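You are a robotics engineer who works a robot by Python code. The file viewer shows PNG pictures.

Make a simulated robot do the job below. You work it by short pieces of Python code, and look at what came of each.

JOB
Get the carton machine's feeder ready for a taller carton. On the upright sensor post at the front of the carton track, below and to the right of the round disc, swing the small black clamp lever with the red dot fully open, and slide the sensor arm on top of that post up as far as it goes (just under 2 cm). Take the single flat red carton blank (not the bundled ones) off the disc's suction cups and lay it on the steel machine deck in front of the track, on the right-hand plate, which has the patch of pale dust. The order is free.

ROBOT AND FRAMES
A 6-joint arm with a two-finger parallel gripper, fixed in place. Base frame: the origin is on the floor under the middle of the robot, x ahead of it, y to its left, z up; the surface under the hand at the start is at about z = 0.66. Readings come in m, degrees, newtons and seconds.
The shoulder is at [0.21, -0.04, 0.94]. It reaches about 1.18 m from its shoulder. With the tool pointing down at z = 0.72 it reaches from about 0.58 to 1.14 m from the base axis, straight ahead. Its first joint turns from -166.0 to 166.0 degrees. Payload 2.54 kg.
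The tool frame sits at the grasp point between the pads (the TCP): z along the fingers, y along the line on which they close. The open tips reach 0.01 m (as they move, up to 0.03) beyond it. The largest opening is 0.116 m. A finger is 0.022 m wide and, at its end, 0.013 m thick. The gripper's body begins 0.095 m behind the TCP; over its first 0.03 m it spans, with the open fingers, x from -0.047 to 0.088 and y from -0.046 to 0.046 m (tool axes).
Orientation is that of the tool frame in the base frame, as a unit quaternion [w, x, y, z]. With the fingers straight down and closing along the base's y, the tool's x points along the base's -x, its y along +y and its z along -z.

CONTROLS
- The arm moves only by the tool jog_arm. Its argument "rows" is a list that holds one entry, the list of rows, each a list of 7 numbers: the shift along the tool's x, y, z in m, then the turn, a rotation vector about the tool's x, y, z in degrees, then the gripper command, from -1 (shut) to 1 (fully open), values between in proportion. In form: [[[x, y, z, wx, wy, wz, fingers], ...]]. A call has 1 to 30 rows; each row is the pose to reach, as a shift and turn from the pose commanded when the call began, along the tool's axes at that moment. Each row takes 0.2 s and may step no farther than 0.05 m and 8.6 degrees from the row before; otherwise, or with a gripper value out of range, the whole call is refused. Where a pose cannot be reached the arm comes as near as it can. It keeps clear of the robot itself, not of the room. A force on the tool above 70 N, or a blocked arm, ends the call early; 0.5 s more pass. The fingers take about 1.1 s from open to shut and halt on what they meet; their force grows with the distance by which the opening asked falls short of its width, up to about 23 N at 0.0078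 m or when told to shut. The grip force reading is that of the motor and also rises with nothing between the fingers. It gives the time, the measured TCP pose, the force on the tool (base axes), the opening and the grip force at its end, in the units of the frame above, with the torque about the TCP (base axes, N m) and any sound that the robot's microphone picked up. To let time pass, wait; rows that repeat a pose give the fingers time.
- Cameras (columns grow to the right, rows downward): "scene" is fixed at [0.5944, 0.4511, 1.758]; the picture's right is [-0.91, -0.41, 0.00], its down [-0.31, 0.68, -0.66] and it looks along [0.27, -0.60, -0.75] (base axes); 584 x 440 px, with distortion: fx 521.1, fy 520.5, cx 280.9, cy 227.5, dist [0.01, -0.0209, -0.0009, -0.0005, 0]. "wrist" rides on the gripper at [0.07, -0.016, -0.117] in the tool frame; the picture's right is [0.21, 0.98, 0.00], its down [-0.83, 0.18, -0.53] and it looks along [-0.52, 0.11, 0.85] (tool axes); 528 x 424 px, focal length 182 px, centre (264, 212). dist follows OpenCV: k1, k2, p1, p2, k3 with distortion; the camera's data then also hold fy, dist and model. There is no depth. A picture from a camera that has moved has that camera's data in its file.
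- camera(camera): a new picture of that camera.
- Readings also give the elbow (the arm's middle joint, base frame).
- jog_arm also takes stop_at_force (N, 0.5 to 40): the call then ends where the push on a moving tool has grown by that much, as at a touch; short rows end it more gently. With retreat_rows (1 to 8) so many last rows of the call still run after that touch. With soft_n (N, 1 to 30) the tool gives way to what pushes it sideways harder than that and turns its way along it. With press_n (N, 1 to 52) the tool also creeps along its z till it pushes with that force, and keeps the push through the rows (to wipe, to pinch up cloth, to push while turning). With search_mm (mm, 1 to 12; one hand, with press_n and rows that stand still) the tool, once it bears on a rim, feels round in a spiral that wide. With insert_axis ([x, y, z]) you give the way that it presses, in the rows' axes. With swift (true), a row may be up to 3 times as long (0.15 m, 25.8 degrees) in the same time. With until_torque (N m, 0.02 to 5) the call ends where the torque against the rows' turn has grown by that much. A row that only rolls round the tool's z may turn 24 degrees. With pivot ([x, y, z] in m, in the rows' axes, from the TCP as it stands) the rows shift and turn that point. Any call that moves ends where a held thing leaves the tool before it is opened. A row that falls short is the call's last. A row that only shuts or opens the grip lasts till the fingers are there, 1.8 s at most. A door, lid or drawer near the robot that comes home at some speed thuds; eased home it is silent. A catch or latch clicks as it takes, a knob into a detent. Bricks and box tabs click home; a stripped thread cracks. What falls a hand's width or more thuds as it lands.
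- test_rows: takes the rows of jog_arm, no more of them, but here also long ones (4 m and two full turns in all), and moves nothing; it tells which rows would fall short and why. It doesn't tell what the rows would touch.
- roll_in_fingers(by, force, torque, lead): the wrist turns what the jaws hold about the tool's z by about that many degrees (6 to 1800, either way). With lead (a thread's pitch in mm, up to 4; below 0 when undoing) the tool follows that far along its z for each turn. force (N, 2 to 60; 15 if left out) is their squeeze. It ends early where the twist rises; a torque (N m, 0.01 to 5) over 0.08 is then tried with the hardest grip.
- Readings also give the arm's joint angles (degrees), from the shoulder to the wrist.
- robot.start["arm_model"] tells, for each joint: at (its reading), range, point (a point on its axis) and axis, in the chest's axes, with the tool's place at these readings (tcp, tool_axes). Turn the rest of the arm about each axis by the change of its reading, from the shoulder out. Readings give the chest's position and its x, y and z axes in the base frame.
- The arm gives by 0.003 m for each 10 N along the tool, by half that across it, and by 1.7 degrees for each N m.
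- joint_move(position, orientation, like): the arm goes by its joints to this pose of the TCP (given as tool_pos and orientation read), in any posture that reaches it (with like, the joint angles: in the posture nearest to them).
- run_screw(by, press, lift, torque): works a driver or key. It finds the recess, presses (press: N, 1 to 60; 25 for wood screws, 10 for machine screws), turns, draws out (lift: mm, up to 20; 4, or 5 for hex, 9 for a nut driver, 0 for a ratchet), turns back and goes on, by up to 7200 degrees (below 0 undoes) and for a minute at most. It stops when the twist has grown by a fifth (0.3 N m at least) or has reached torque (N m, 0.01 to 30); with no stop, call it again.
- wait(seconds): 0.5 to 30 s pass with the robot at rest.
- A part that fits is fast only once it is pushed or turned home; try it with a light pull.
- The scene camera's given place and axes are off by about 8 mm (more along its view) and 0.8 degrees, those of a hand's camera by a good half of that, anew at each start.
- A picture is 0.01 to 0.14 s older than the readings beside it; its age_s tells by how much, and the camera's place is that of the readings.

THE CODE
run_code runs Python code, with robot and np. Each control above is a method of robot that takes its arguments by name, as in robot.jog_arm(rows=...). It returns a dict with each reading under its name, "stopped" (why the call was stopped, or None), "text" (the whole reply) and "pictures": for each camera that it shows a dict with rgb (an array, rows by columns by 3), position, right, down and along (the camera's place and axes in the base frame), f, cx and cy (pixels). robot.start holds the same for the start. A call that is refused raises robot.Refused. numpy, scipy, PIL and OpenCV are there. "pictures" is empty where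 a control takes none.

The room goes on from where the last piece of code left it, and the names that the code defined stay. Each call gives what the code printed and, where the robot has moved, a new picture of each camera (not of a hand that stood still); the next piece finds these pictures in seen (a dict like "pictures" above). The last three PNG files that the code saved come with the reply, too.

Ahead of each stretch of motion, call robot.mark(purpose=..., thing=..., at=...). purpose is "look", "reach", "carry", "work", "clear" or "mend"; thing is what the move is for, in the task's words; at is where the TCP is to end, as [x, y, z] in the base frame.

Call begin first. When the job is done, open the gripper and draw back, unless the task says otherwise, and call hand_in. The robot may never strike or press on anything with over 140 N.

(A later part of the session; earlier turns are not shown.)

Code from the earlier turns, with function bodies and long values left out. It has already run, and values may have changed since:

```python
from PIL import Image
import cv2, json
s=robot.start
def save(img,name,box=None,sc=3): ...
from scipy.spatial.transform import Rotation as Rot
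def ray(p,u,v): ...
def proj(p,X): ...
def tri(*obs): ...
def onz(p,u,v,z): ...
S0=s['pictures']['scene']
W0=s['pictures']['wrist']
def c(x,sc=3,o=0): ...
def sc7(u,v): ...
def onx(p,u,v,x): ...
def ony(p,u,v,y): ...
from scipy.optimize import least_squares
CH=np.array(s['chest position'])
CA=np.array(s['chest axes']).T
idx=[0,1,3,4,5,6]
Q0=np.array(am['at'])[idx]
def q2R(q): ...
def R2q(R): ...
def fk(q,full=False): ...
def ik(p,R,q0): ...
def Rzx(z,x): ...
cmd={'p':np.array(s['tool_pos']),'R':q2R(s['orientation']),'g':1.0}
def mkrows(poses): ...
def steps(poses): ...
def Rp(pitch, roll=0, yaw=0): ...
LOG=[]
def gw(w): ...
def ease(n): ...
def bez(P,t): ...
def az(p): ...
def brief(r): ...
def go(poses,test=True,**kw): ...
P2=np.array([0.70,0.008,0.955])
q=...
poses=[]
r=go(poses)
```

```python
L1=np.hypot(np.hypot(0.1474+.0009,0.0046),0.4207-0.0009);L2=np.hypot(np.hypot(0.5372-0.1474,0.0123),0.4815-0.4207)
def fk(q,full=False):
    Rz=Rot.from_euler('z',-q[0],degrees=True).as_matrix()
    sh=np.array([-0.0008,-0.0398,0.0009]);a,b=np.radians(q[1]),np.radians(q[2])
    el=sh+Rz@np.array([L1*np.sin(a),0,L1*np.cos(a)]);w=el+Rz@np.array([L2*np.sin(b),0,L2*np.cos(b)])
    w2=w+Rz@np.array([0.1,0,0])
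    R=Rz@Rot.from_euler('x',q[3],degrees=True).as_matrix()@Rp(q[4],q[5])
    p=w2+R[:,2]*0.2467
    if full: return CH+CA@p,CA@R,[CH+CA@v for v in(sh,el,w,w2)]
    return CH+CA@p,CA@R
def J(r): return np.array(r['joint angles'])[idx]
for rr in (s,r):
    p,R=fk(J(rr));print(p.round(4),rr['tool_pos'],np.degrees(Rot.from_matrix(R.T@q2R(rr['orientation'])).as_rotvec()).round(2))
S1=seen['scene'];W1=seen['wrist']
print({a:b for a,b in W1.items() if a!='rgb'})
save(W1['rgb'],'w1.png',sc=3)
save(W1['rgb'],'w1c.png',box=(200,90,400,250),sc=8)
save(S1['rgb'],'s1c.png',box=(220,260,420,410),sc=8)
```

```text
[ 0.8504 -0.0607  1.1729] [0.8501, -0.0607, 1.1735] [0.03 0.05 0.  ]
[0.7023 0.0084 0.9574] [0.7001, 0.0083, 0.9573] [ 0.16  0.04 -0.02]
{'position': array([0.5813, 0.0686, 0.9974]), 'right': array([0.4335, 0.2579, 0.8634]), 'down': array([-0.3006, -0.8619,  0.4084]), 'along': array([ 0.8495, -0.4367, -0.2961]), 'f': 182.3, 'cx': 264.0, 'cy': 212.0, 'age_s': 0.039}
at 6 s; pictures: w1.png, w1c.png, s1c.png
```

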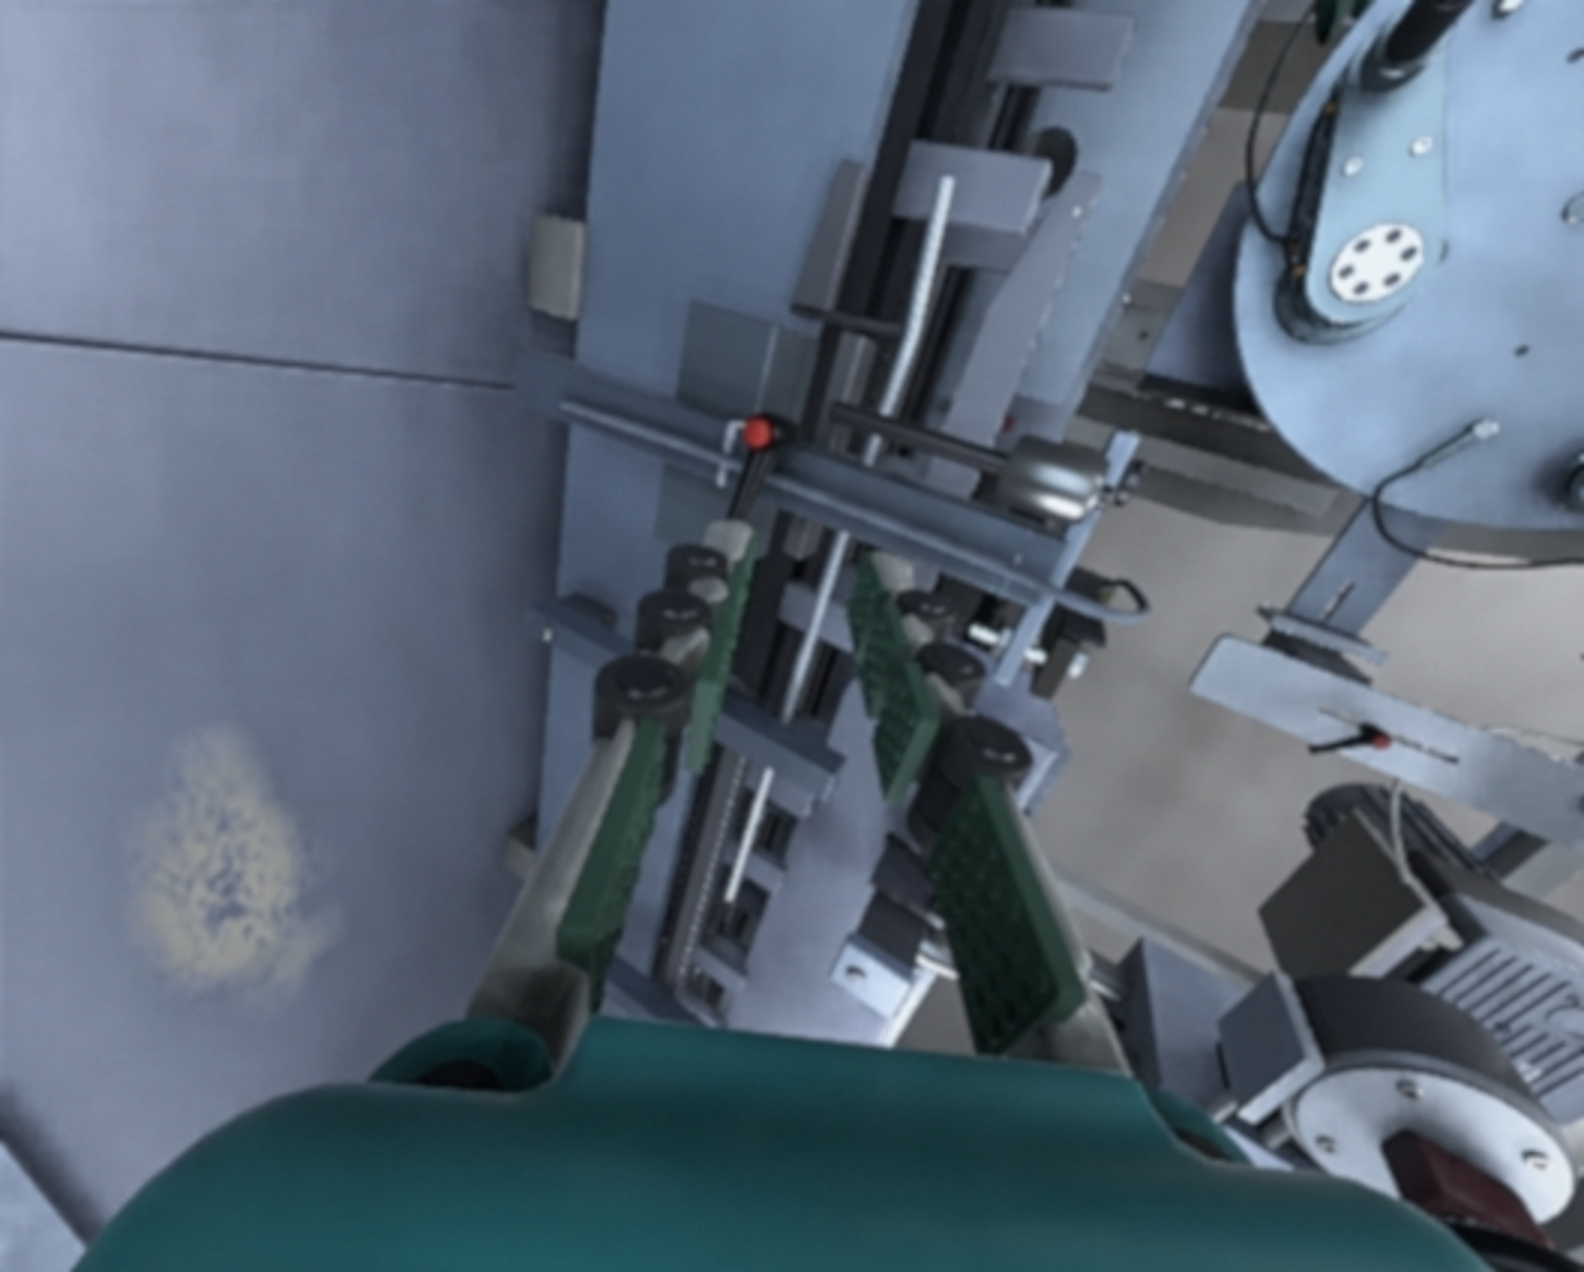

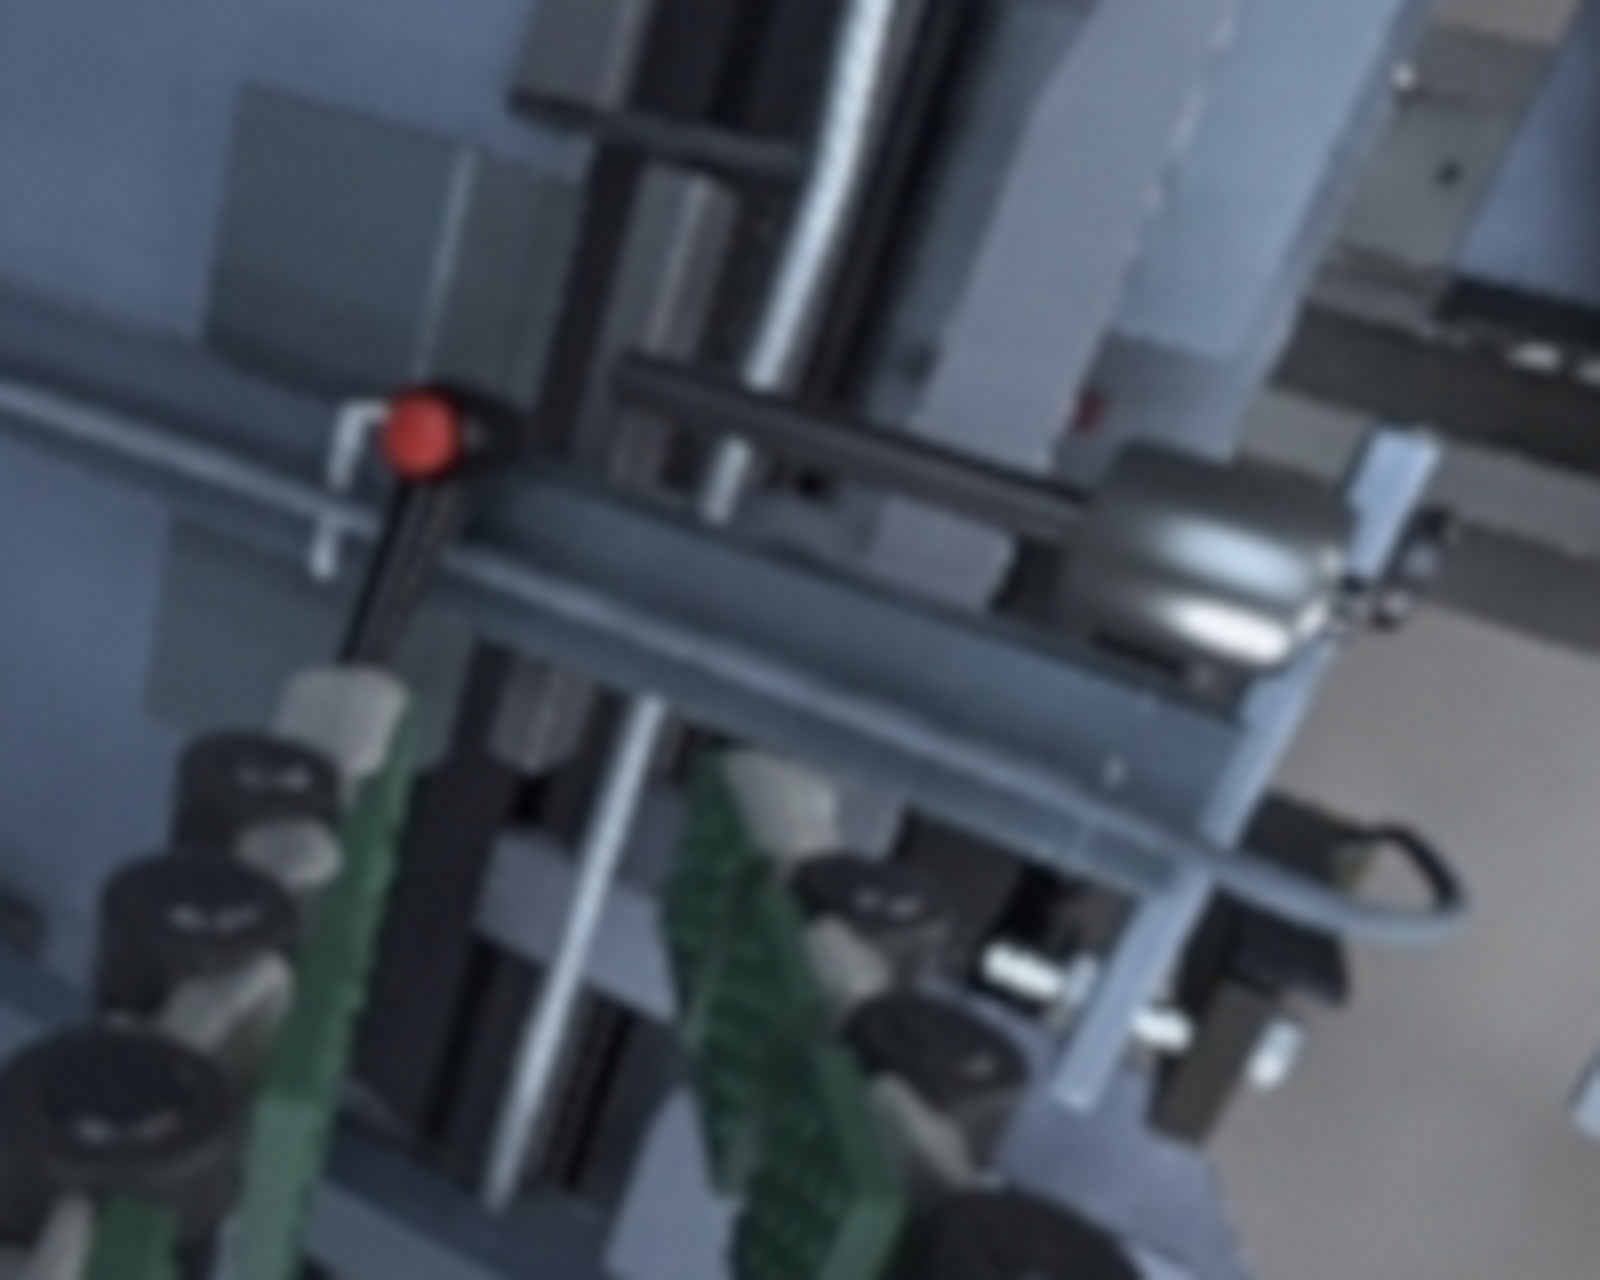

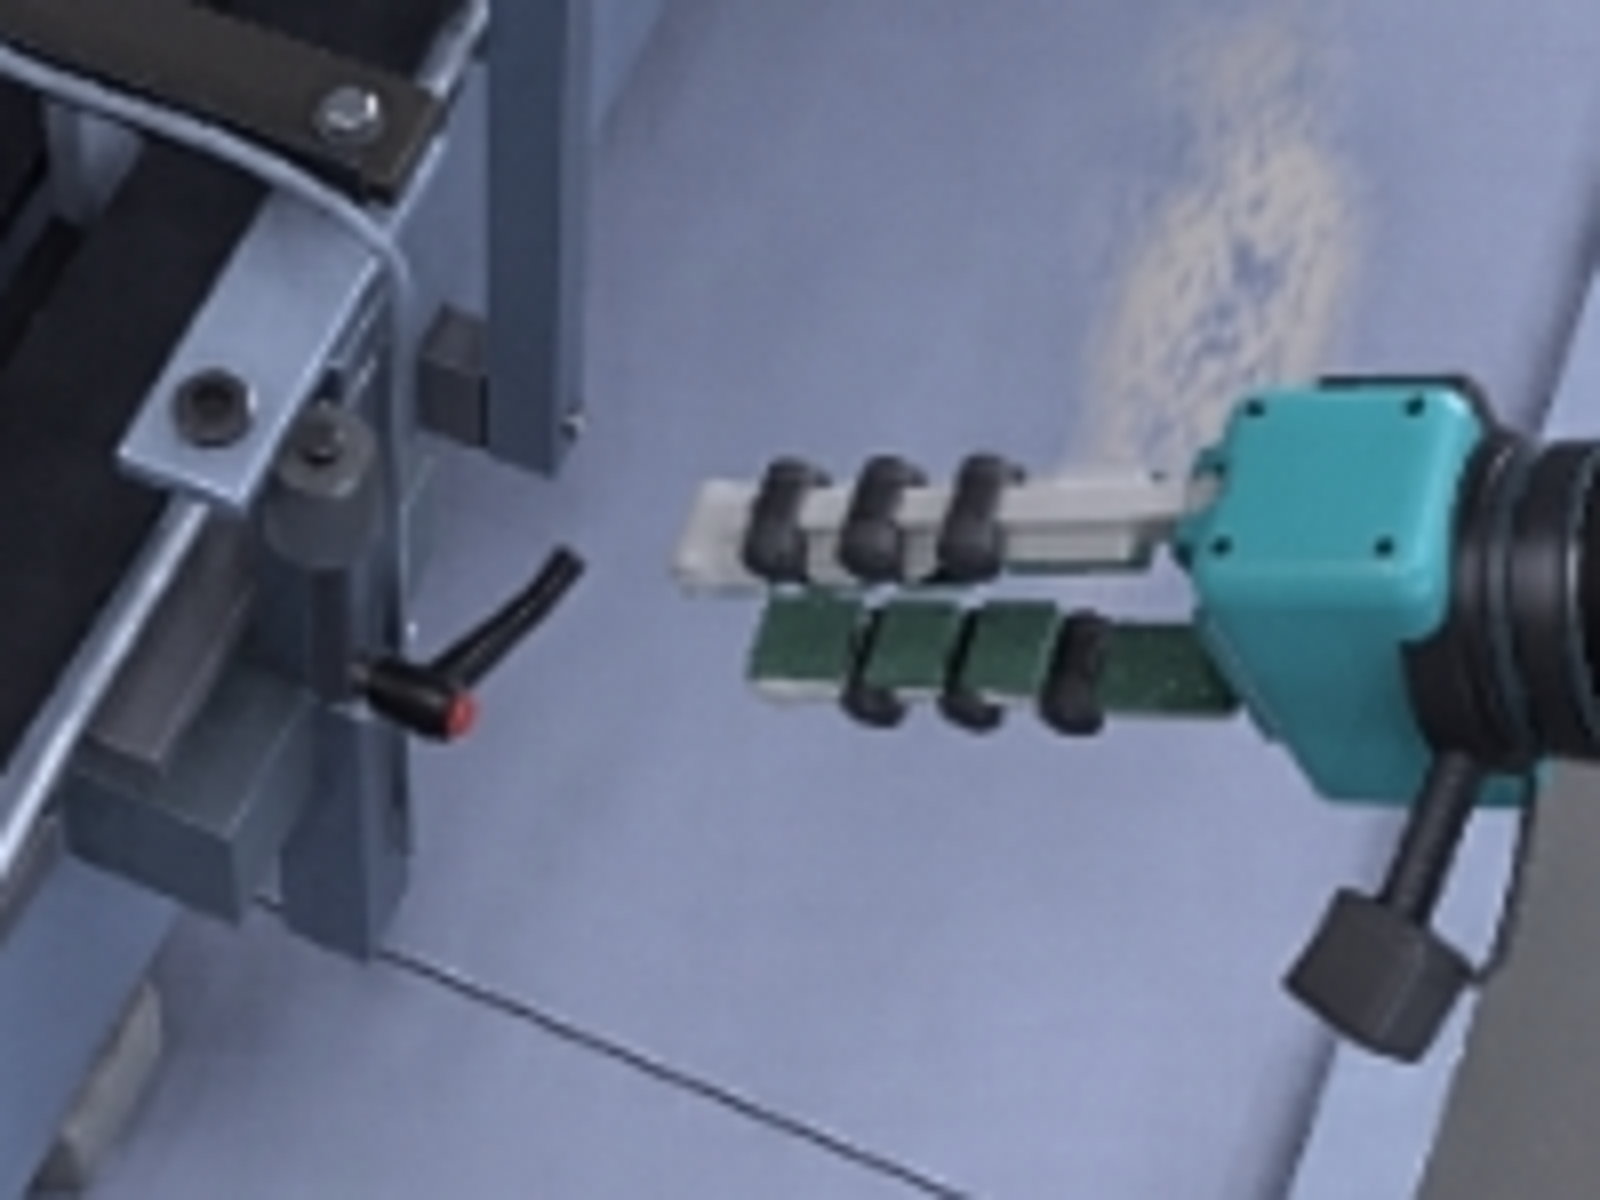

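```python
def cr(u,v,sc,ox=0,oy=0): return ((u+.5)/sc-.5+ox,(v+.5)/sc-.5+oy)
def toolpose(r): return np.array(r['tool_pos']),q2R(r['orientation'])
VIEWS={'S0':(S0,'s',toolpose(s)),'W0':(W0,'w',toolpose(s)),'S1':(S1,'s',toolpose(r)),'W1':(W1,'w',toolpose(r))}
s1c=lambda u,v:cr(u,v,8,220,260); w0c=lambda u,v:cr(u,v,8,260,80); w1c=lambda u,v:cr(u,v,8,200,90); x3=lambda u,v:cr(u,v,3); s0e=lambda u,v:cr(u,v,8,210,110)
OBS={ # world points
'dot':{'S1':s1c(461,712),'W0':w0c(512,250),'W1':w1c(420,436)},
'tip':{'S1':s1c(570,556),'W0':w0c(338,168)},
'bolt':{'S1':s1c(350,108),'W0':w0c(343,553),'W1':w1c(1278,1056)},
'cap':{'S1':s1c(210,403),'W0':w0c(712,612),'W1':w1c(1425,560)},
'knob':{'S1':s1c(321,436),'W0':w0c(720,470),'W1':w1c(1400,608)},
'pl_fl':{'S1':s1c(240,500),'W0':w0c(802,545),'W1':w1c(1438,452)},
'pl_fr':{'W0':w0c(260,412),'W1':w1c(1088,1106)},
'p2bolt':{'S1':s1c(572,425),'W1':x3(547,635)},
'flag':{'S0':x3(235,822),'W0':x3(843,817),'W1':x3(1008,424)},
'dot3':{'S0':x3(306,241),'W1':x3(1381,740)},
'blk':{'S1':s1c(235,838),'W1':w1c(467,152)},
'rod1':{'S0':x3(640,1136),'W1':x3(946,180)},
'rod2':{'S0':x3(925,637),'W0':x3(420,340),'W1':x3(731,898)},
'seam':{'S0':x3(1123,1273),'W0':x3(952,3)},
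'dot2':{'S0':x3(800,517),'W0':x3(395,563)},
'hole':{'S0':x3(62,1097),'W0':x3(1017,806),'W1':x3(1050,160)},
'sens':{'S0':x3(604,748),'W0':w0c(195,1172)},
'railscrew':{'S0':x3(429,1072),'W1':x3(1077,212)},
}
# tool-fixed mirrored pairs: name:(mirror axis,{view:(plus,minus)})
SYM={'scrR':(0,{'S0':(s0e(379,294),s0e(199,241)),'S1':(s1c(1385,546),s1c(1414,405))}),
'scrF':(0,{'S0':(s0e(385,446),s0e(213,394)),'S1':(s1c(1220,545),s1c(1254,408))}),
'k0a':(1,{'W0':(x3(1132,688),x3(457,553))}),'k0b':(1,{'W0':(x3(1200,765),x3(370,615))}),'k0c':(1,{'W0':(x3(1302,890),x3(228,718))}),
'k1a':(1,{'W1':(x3(925,603),x3(697,560))}),'k1b':(1,{'W1':(x3(950,660),x3(672,606))}),'k1c':(1,{'W1':(x3(993,742),x3(643,684))}),
}
def corr(p,kind,x):
    p=dict(p);B=np.c_[p['right'],p['down'],p['along']];d=x[:6] if kind=='s' else x[6:12]
    p['position']=np.array(p['position'])+B@d[:3];B=B@Rot.from_rotvec(d[3:]).as_matrix()
    p['right'],p['down'],p['along']=B.T;return p
def bundle(verbose=True):
    names=list(OBS);sn=list(SYM)
    X0=[tri(*[(VIEWS[v][0],*uv) for v,uv in OBS[n].items()])[0] for n in names]
    Y0=[[0.02,0.046,-0.12] if SYM[n][0]==0 else [0.015,0.04,-0.02] for n in sn]
    x0=np.r_[np.zeros(12),np.ravel(X0),np.ravel(Y0)]
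    def f(x,lab=False):
        cams={v:corr(p,k,x) for v,(p,k,_) in VIEWS.items()};res=[];L=[]
        for i,n in enumerate(names):
            X=x[12+3*i:15+3*i]
            for v,uv in OBS[n].items(): res.append((proj(cams[v],X)-uv)/0.6);L.append((n,v))
        o=12+3*len(names)
        for i,n in enumerate(sn):
            Y=x[o+3*i:o+3*i+3];ax,ob=SYM[n];Ym=Y.copy();Ym[ax]*=-1
            for v,(a,b) in ob.items():
                tp,tR=VIEWS[v][2]
                res.append((proj(cams[v],tp+tR@Y)-a)/0.7);res.append((proj(cams[v],tp+tR@Ym)-b)/0.7);L+=[(n,v)]*2
        if lab: return list(zip(L,res))
        pri=np.r_[x[:3]/[.006,.006,.010],x[3:6]/np.radians(.6),x[6:9]/.0035,x[9:12]/np.radians(.4)]
        return np.r_[np.ravel(res),pri]
    sol=least_squares(f,x0,loss='soft_l1',f_scale=1.5,x_scale=0.01);x=sol.x
    cov=np.linalg.pinv(sol.jac.T@sol.jac);sd=np.sqrt(np.diag(cov))
    PT={n:x[12+3*i:15+3*i] for i,n in enumerate(names)}
    if verbose:
        print('scene',x[:3].round(4),np.degrees(x[3:6]).round(2),'wrist',x[6:9].round(4),np.degrees(x[9:12]).round(2))
        for i,n in enumerate(names): print(n,PT[n].round(4),(sd[12+3*i:15+3*i]*1000).round(1))
        o=12+3*len(names)
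        for i,n in enumerate(sn): print(n,x[o+3*i:o+3*i+3].round(4))
        print([(l,(e*.6).round(1).tolist()) for l,e in f(x,True) if np.abs(e).max()>2])
    return x[:12],PT
CAL,PT=bundle()
```

```text
scene [ 0.0054  0.0095 -0.0102] [ 0.12  0.09 -0.49] wrist [0.0052 0.0022 0.0056] [ 0.32 -0.38 -0.35]
dot [0.7793 0.039  0.8954] [2.2 1.8 3.3]
tip [ 0.7725 -0.0062  0.902 ] [2.2 2.1 4.1]
bolt [ 0.8281 -0.0113  1.039 ] [1.9 1.9 3. ]
cap [0.8263 0.0606 1.0238] [1.9 1.8 3. ]
knob [0.8038 0.0548 1.0213] [1.9 1.7 3. ]
pl_fl [0.8128 0.0735 1.0177] [1.9 1.7 3. ]
pl_fr [ 0.8129 -0.0262  1.0166] [2. 2. 3.]
p2bolt [ 0.8206 -0.1286  0.7532] [3.8 4.6 6.2]
flag [1.1949 0.0693 0.9297] [4.9 2.5 3.9]
dot3 [ 1.1314 -0.0699  1.3001] [3.6 3.1 4.1]
blk [0.8186 0.0765 0.8703] [2.4 1.8 3.5]
rod1 [0.852  0.1439 0.9124] [2.2 2.  3.2]
rod2 [ 0.8537 -0.2858  0.9179] [2.3 4.2 3.5]
seam [0.5728 0.0022 0.6731] [3.5 2.3 5.7]
dot2 [ 0.9287 -0.2318  1.0517] [4.  5.5 6.6]
hole [1.1852 0.2606 0.8858] [4.7 3.1 3.7]
sens [ 0.945  -0.0036  1.0532] [2.4 2.1 3.4]
railscrew [0.9676 0.1741 0.9491] [2.6 2.2 3.1]
scrR [ 0.0167  0.0459 -0.1406]
scrF [ 0.0166  0.0456 -0.1069]
k0a [ 0.0381  0.037  -0.0632]
k0b [ 0.0375  0.0381 -0.0747]
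k0c [ 0.0368  0.0389 -0.0871]
k1a [ 0.0303  0.0192 -0.0333]
k1b [ 0.0294  0.0203 -0.048 ]
k1c [ 0.0313  0.0196 -0.0679]
[(('cap', 'S1'), [-0.2, 1.2]), (('knob', 'W0'), [1.8, 0.2]), (('hole', 'S0'), [0.1, 1.7]), (('hole', 'W1'), [0.1, 3.2])]
at 6 s; pictures: none, as the robot has not moved
```

```python
def C(v): return corr(VIEWS[v][0],VIEWS[v][1],CAL)
def T3(**kw): return tri(*[(C(v),*uv) for v,uv in kw.items()])
def intool(X,v): tp,tR=VIEWS[v][2];return (tR.T@(np.array(X)-tp)).round(4)
X,e=T3(S1=s1c(750,675),W1=w1c(422,690));print('lower pad tip +x',intool(X,'S1'),e)
X,e=T3(S1=s1c(678,585),W1=w1c(770,760));print('upper tip +x',intool(X,'S1'),e)
tp,tR=VIEWS['S1'][2]
def overlay(v,pts,name,box,sc=8,lines=()):
    p=C(v) if isinstance(v,str) else v
    im=np.array(Image.fromarray(p['rgb']).crop(box).resize(((box[2]-box[0])*sc,(box[3]-box[1])*sc),Image.BICUBIC))
    f=lambda X:tuple(int(round(a)) for a in (proj(p,X)-box[:2]+.5)*sc-.5)
    for X in pts: cv2.circle(im,f(X),4,(255,255,0),-1)
    for a,b in lines: cv2.line(im,f(a),f(b),(0,255,255),1)
    Image.fromarray(im).save(name)
pts=[tp+tR@np.array([x,y,z]) for x in(-.011,.011) for y in(-.015,.015) for z in (0,0.01,0.02)]
d=PT['dot']
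ln=[(d,d+[0.035,0,0]),(d+[0.012,0,0],PT['tip']),(d+[0.012,0,0],d+[0.012,-0.045,0])]
overlay('S1',pts,'a.png',(250,290,400,380),9,ln);overlay('W1',pts,'b.png',(220,120,340,230),10,ln);overlay('W0',[],'c.png',(290,85,350,135),14,ln)
```

```text
lower pad tip +x [ 0.0141 -0.0097  0.0248] [0.0008, 0.0008]
upper tip +x [0.015  0.0264 0.0252] [0.0001, 0.0001]
at 6 s; pictures: a.png, b.png, c.png
```

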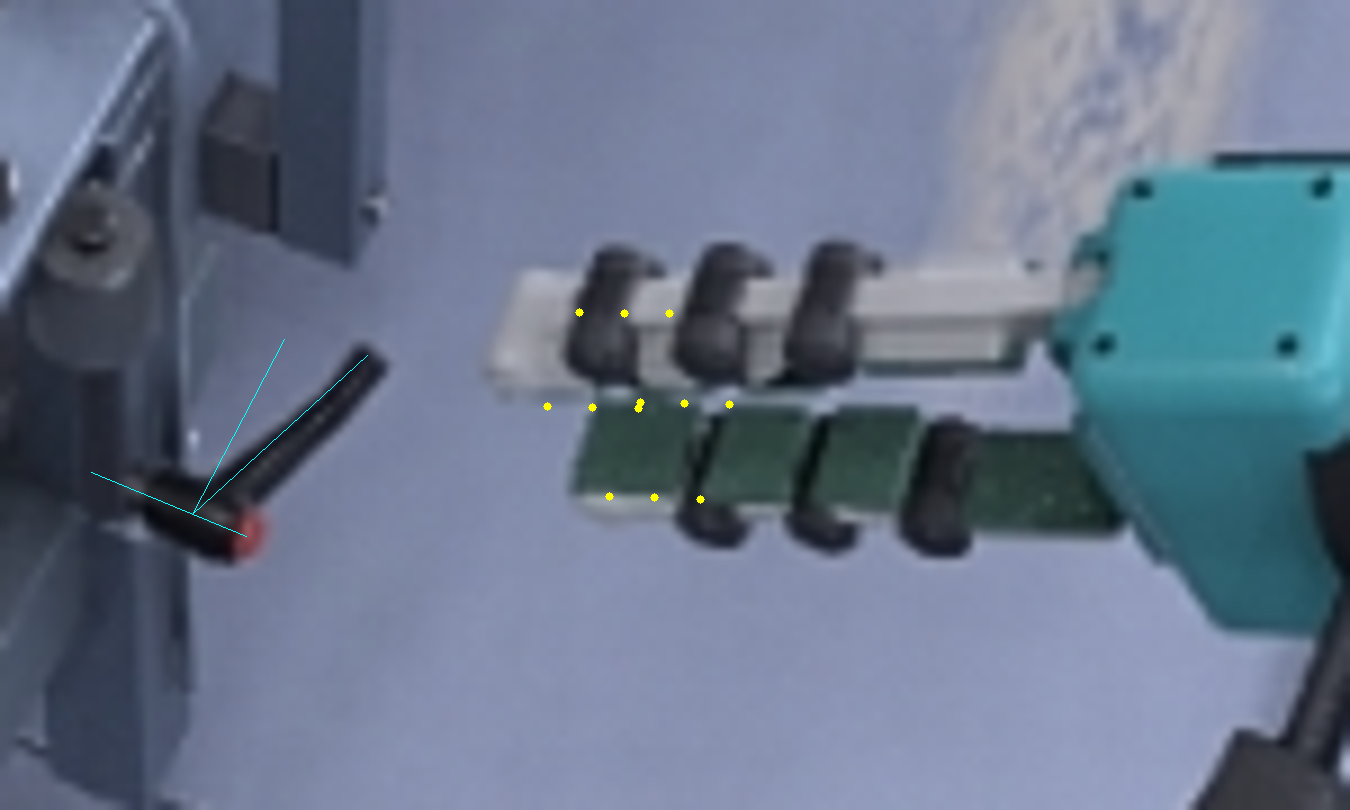

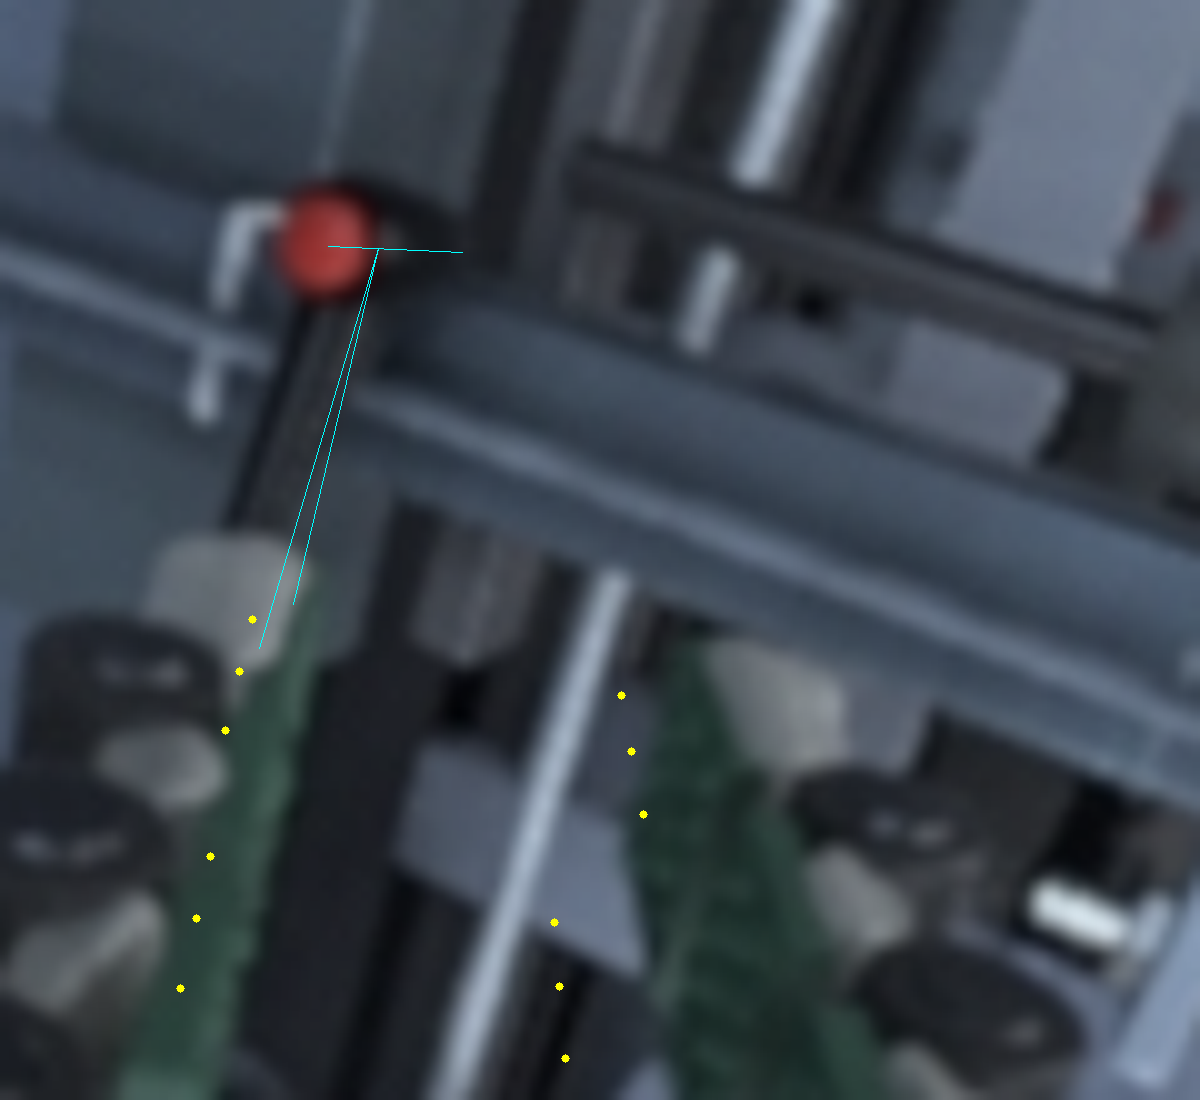

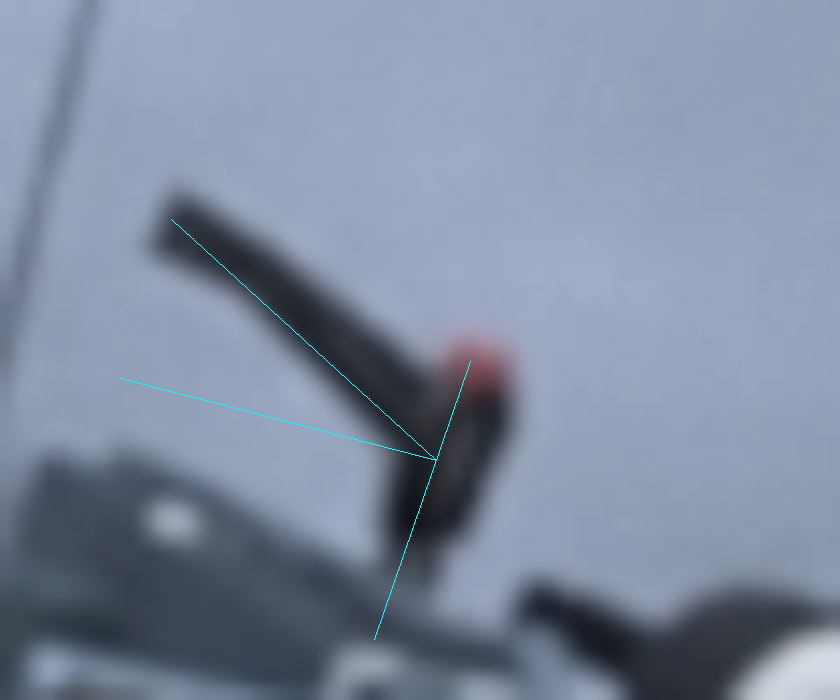

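```python
def zoom(p,box,sc,name,gain=1.0,gamma=1.0,grid=10):
    a=p['rgb'].astype(float)/255;a=np.clip(a*gain,0,1)**gamma
    im=np.array(Image.fromarray((a*255).astype(np.uint8)).crop(box).resize(((box[2]-box[0])*sc,(box[3]-box[1])*sc),Image.LANCZOS))
    if grid:
        for u in range((box[0]//grid+1)*grid,box[2],grid):
            x=int((u-box[0]+.5)*sc);cv2.line(im,(x,0),(x,8),(255,255,0),1);cv2.putText(im,str(u),(x-14,22),0,0.45,(255,255,0),1)
        for v in range((box[1]//grid+1)*grid,box[3],grid):
            y=int((v-box[1]+.5)*sc);cv2.line(im,(0,y),(8,y),(255,255,0),1);cv2.putText(im,str(v),(10,y+5),0,0.45,(255,255,0),1)
    Image.fromarray(im).save(name)
zoom(W0,(130,155,410,295),6,'a.png',1.2,0.8)
zoom(W1,(190,160,350,290),10,'b.png',1.3,0.7)
zoom(S1,(295,305,385,360),16,'c.png',1.1,0.8)
```

```text
at 6 s; pictures: a.png, b.png, c.png
```

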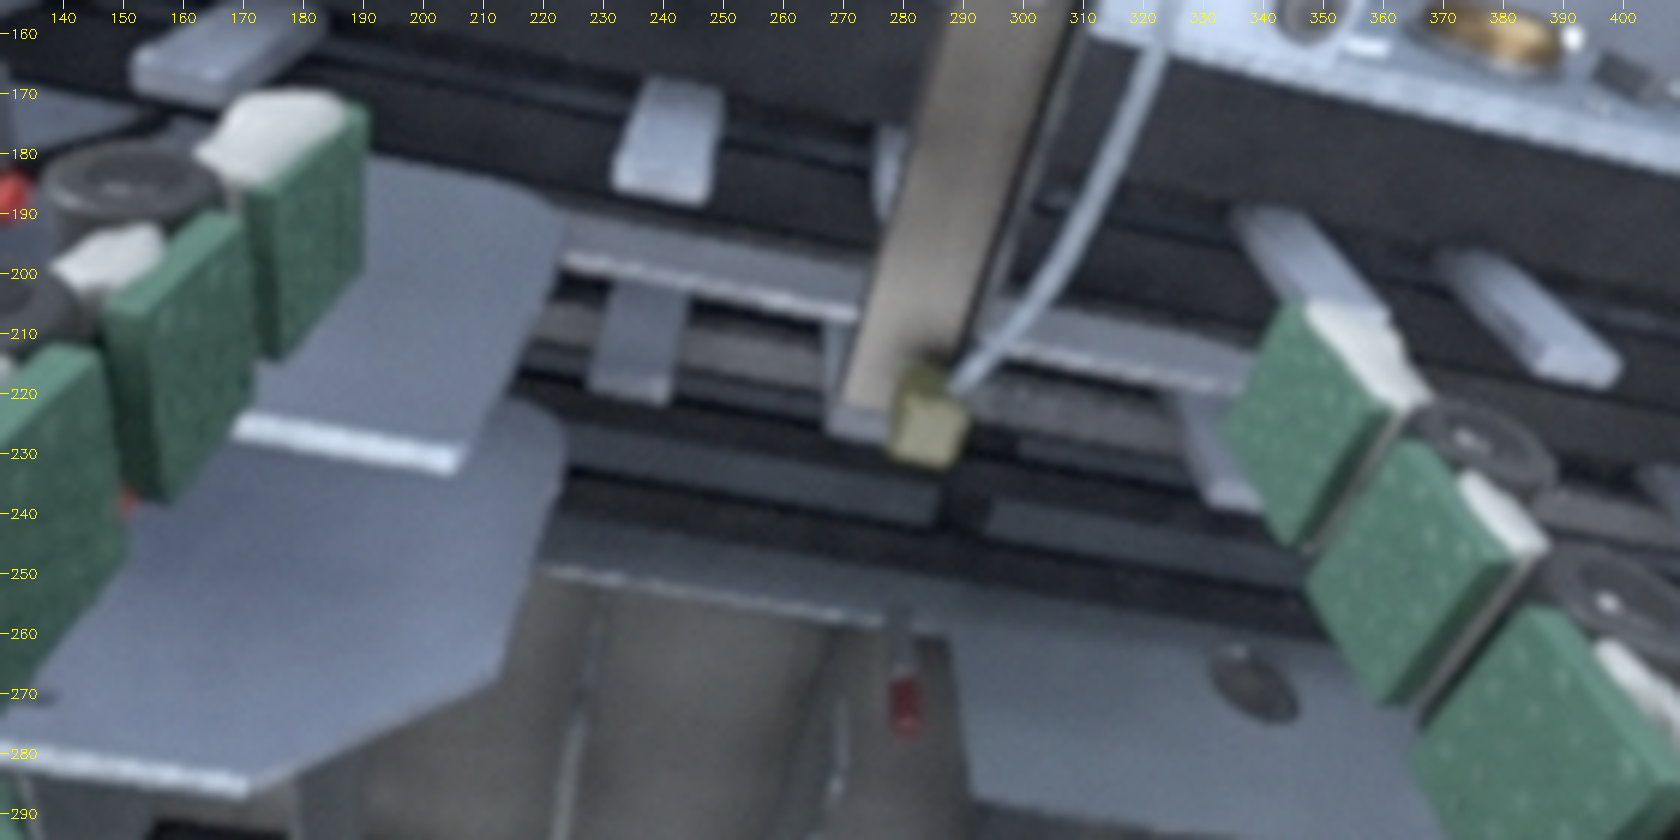

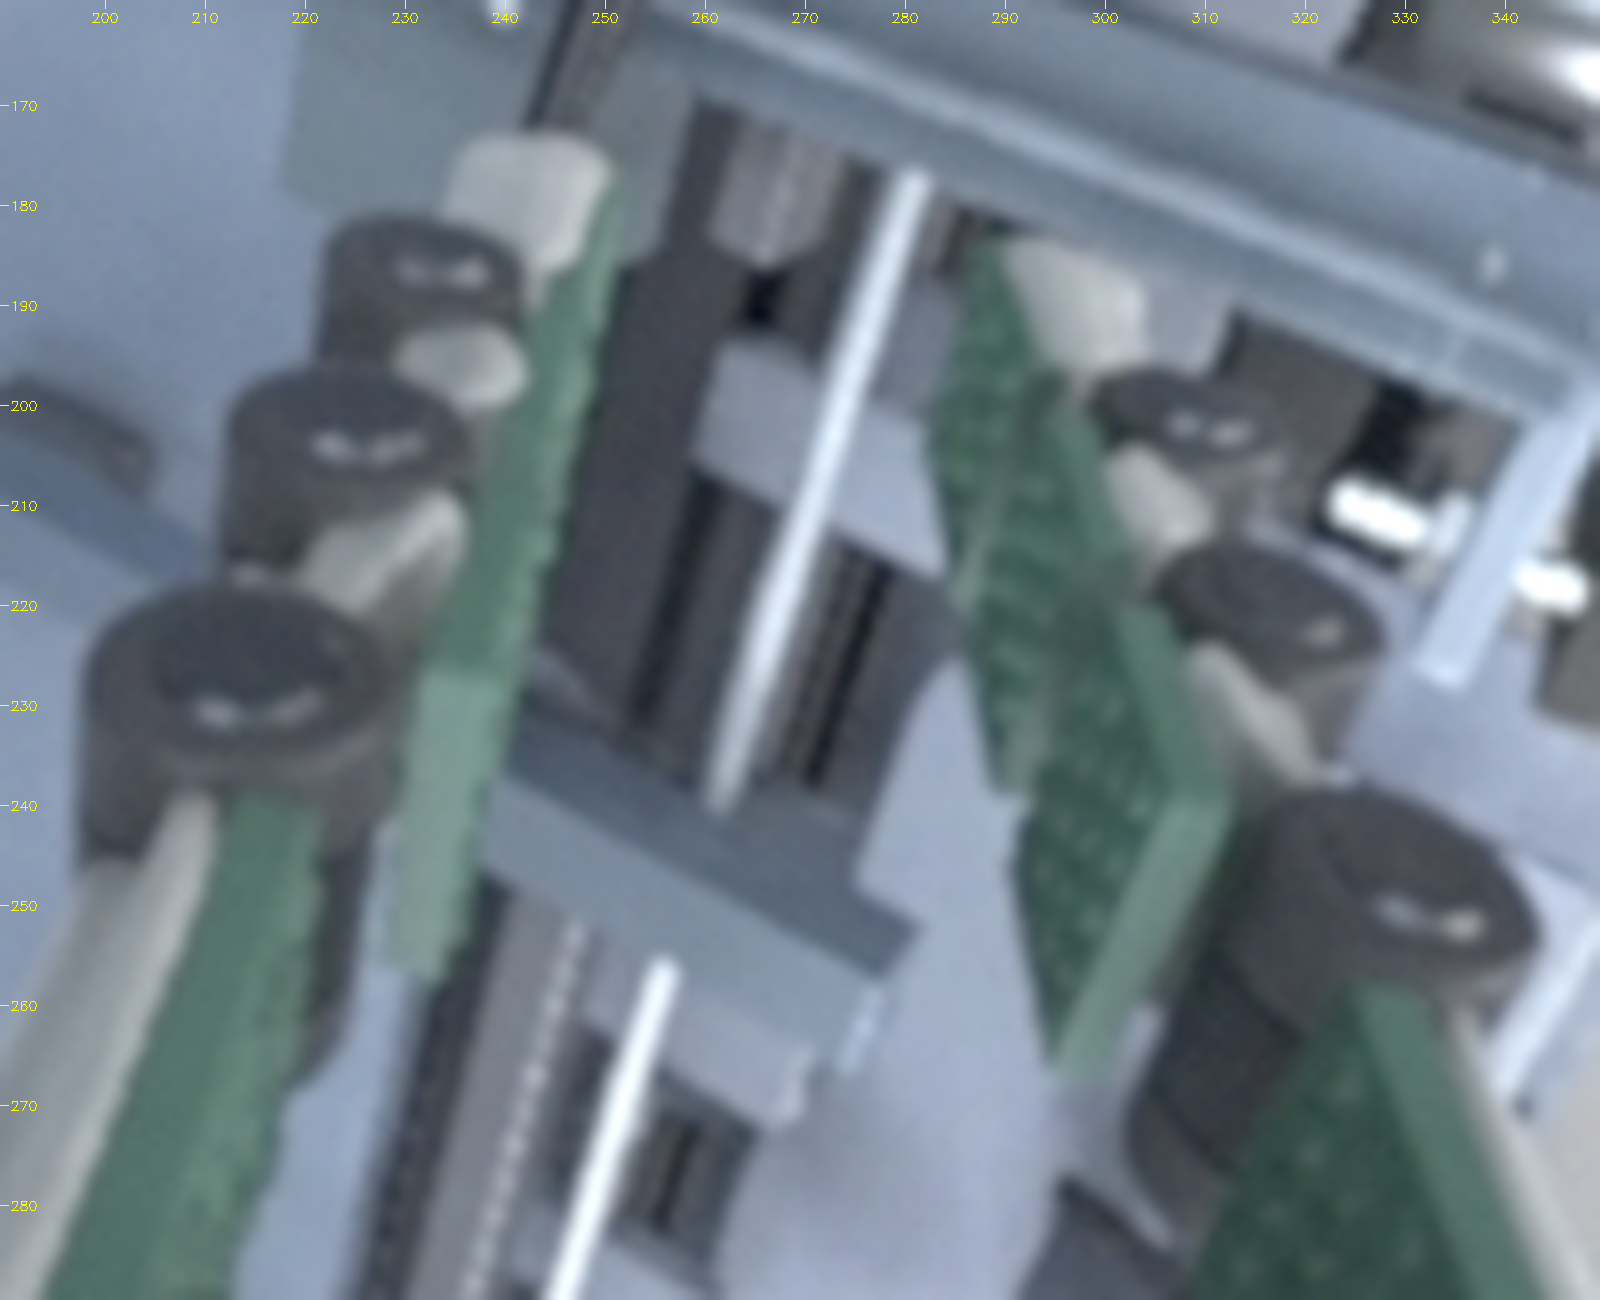

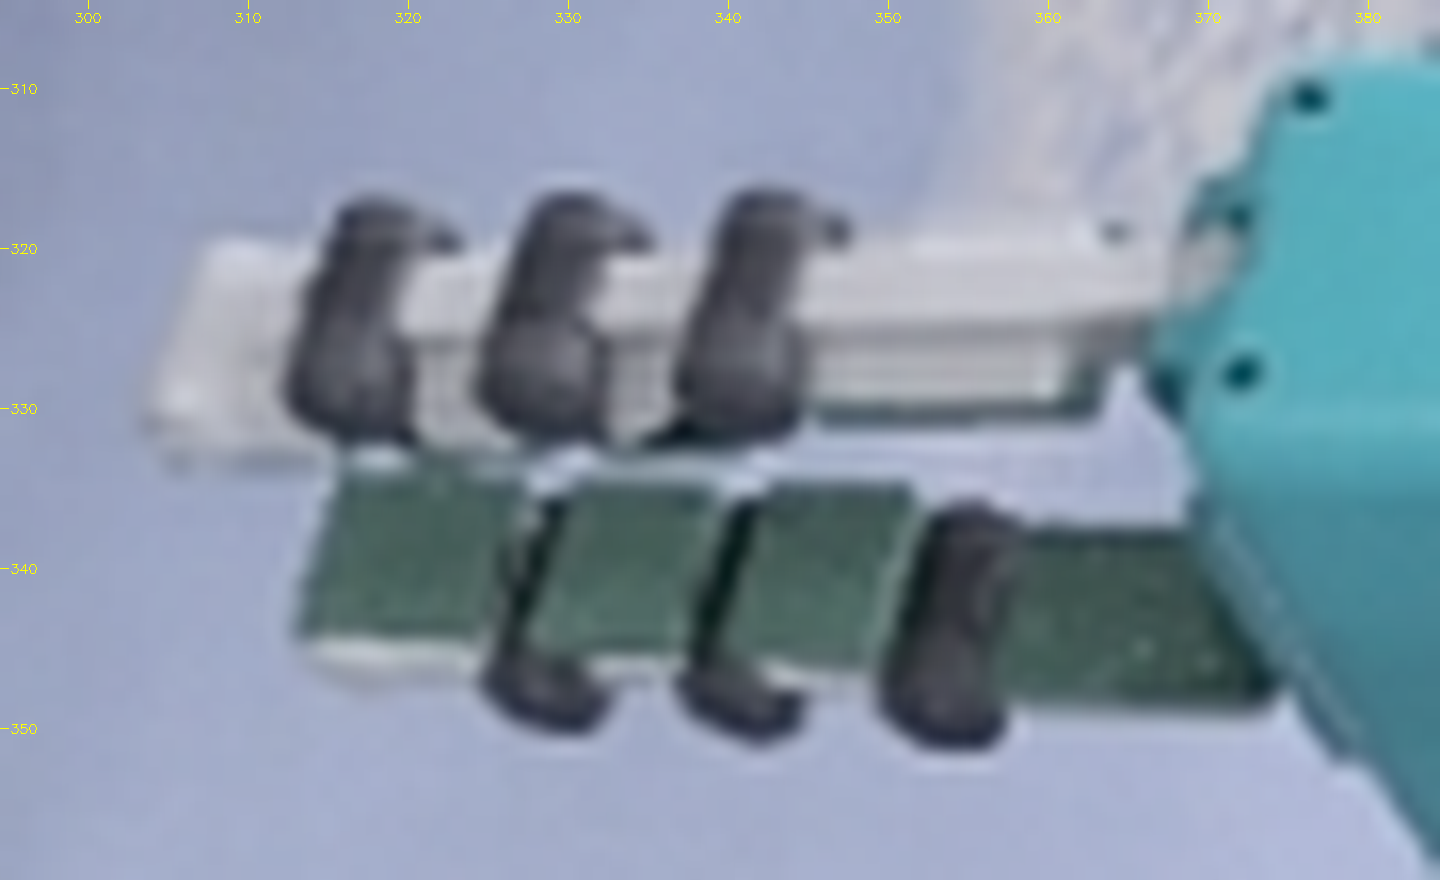

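```python
a6=lambda u,v:cr(u,v,6,130,155);b10=lambda u,v:cr(u,v,10,190,160);c16=lambda u,v:cr(u,v,16,295,305)
# tool-fixed: name:(prior xyz, sigma xyz, [(view, sx, sy, uv)])
TF={'scrR':([0.017,0.046,-0.14],[.01,.002,.05],[('S0',1,1,s0e(379,294)),('S0',-1,1,s0e(199,241)),('S1',1,1,s1c(1385,546)),('S1',-1,1,s1c(1414,405))]),
'scrF':([0.017,0.046,-0.105],[.01,.002,.05],[('S0',1,1,s0e(385,446)),('S0',-1,1,s0e(213,394)),('S1',1,1,s1c(1220,545)),('S1',-1,1,s1c(1254,408))]),
'o_tip':([.011,.058,0.008],[.0007,.001,.003],[('W0',1,-1,a6(368,112)),('W0',-1,-1,a6(365,270)),('W0',1,1,a6(1285,303)),('W0',-1,1,a6(1220,430))]),
'o_b':([.011,.058,-0.01],[.0007,.001,.02],[('W0',1,-1,a6(275,195)),('W0',-1,-1,a6(280,360)),('W0',1,1,a6(1368,405)),('W0',-1,1,a6(1292,548))]),
'o_b2':([.011,.058,-0.03],[.0007,.001,.02],[('W0',1,-1,a6(135,315)),('W0',-1,-1,a6(170,500)),('W0',1,1,a6(1492,565)),('W0',-1,1,a6(1380,703))]),
'c_tip':([.011,.015,0.026],[.0007,.001,.01],[('W1',1,1,b10(975,240)),('W1',-1,1,b10(922,445)),('W1',1,-1,b10(628,185)),('S1',1,-1,c16(295,638)),('S1',-1,-1,c16(340,475))]),
'c_b3':([.011,.015,-0.03],[.0007,.001,.02],[('W1',1,1,b10(1180,795)),('W1',-1,1,b10(1050,1062)),('W1',1,-1,b10(503,685)),('W1',-1,-1,b10(440,985)),('S1',1,-1,c16(868,668)),('S1',-1,-1,c16(918,487))]),
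}
def bundle(verbose=True):
    names=list(OBS);sn=list(TF)
    X0=[tri(*[(VIEWS[v][0],*uv) for v,uv in OBS[n].items()])[0] for n in names]
    x0=np.r_[np.zeros(12),np.ravel(X0),np.ravel([TF[n][0] for n in sn])];o=12+3*len(names)
    def f(x,lab=False):
        cams={v:corr(p,k,x) for v,(p,k,_) in VIEWS.items()};res=[];L=[];pr=[]
        for i,n in enumerate(names):
            X=x[12+3*i:15+3*i]
            for v,uv in OBS[n].items(): res.append((proj(cams[v],X)-uv)/0.6);L.append((n,v))
        for i,n in enumerate(sn):
            Y=x[o+3*i:o+3*i+3];pr.append((Y-TF[n][0])/TF[n][1])
            for v,sx,sy,uv in TF[n][2]:
                tp,tR=VIEWS[v][2];res.append((proj(cams[v],tp+tR@(Y*[sx,sy,1]))-uv)/0.6);L.append((n,v))
        if lab: return list(zip(L,res))
        pri=np.r_[x[:3]/[.006,.006,.010],x[3:6]/np.radians(.6),x[6:9]/.0035,x[9:12]/np.radians(.4)]
        return np.r_[np.ravel(res),pri,np.ravel(pr)]
    sol=least_squares(f,x0,loss='soft_l1',f_scale=1.5,x_scale=0.01);x=sol.x
    cov=np.linalg.pinv(sol.jac.T@sol.jac);sd=np.sqrt(np.diag(cov))
    PT={n:x[12+3*i:15+3*i] for i,n in enumerate(names)}
    if verbose:
        print('scene',x[:3].round(4),np.degrees(x[3:6]).round(2),'wrist',x[6:9].round(4),np.degrees(x[9:12]).round(2))
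        for i,n in enumerate(names): print(n,PT[n].round(4),(sd[12+3*i:15+3*i]*1000).round(1))
        for i,n in enumerate(sn): print(n,x[o+3*i:o+3*i+3].round(4))
        print([(l,(e*.6).round(1).tolist()) for l,e in f(x,True) if np.abs(e).max()>2])
    return x[:12],PT
CAL,PT=bundle()
d=PT['dot']
ln=[(d,d+[0.035,0,0]),(d+[0.012,0,0],PT['tip']),(d+[0.012,0,0],d+[0.012,-0.045,0])]
overlay('W1',pts,'b.png',(220,120,340,230),10,ln)
```

```text
scene [ 0.0096  0.0145 -0.0206] [ 0.57 -0.17 -0.21] wrist [-0.001   0.0021  0.0066] [ 0.11 -0.87 -0.21]
dot [0.7836 0.0345 0.8847] [1.4 0.8 1.3]
tip [ 0.7764 -0.0125  0.8912] [1.4 1.2 2.6]
bolt [ 0.8322 -0.0171  1.0326] [0.9 0.8 1.3]
cap [0.8308 0.0562 1.0173] [1.  0.9 1.2]
knob [0.8076 0.051  1.0149] [1.  0.8 1.2]
pl_fl [0.817  0.0698 1.011 ] [1.  0.8 1.1]
pl_fr [ 0.817  -0.0327  1.0099] [1.  0.8 1.2]
p2bolt [ 0.8289 -0.1428  0.7318] [3.1 3.8 5. ]
flag [1.2111 0.0628 0.9192] [3.7 2.  2.9]
dot3 [ 1.1437 -0.0802  1.2984] [3.  2.5 2.5]
blk [0.8232 0.0733 0.8596] [1.7 0.9 1.5]
rod1 [0.8568 0.142  0.9035] [1.5 1.  1.1]
rod2 [ 0.8586 -0.3012  0.9065] [1.3 2.9 2.2]
seam [ 0.574  -0.0038  0.6582] [2.3 1.7 4.2]
dot2 [ 0.9367 -0.2468  1.0426] [3.8 5.2 6.6]
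hole [1.2012 0.2587 0.8747] [3.4 2.3 2.6]
sens [ 0.9522 -0.01    1.0466] [1.4 1.  2.1]
railscrew [0.9754 0.1719 0.9405] [1.8 1.4 1.5]
scrR [ 0.017   0.0442 -0.1421]
scrF [ 0.0168  0.0442 -0.1082]
o_tip [0.0104 0.0567 0.0073]
o_b [ 0.0102  0.0579 -0.015 ]
o_b2 [ 0.0099  0.0588 -0.0383]
c_tip [0.0101 0.0141 0.0299]
c_b3 [ 0.0107  0.0172 -0.0407]
[(('knob', 'W0'), [2.9, -0.0]), (('hole', 'S0'), [0.1, 1.2]), (('hole', 'W1'), [0.1, 3.8]), (('o_b', 'W0'), [-1.2, -0.8]), (('o_b2', 'W0'), [-1.9, 0.5]), (('o_b2', 'W0'), [-1.6, -0.9]), (('c_tip', 'W1'), [1.3, 0.5]), (('c_tip', 'W1'), [3.2, -0.7]), (('c_b3', 'W1'), [1.3, 1.1]), (('c_b3', 'W1'), [2.6, -0.5]), (('c_b3', 'W1'), [3.2, -0.6])]
at 6 s; pictures: b.png
```

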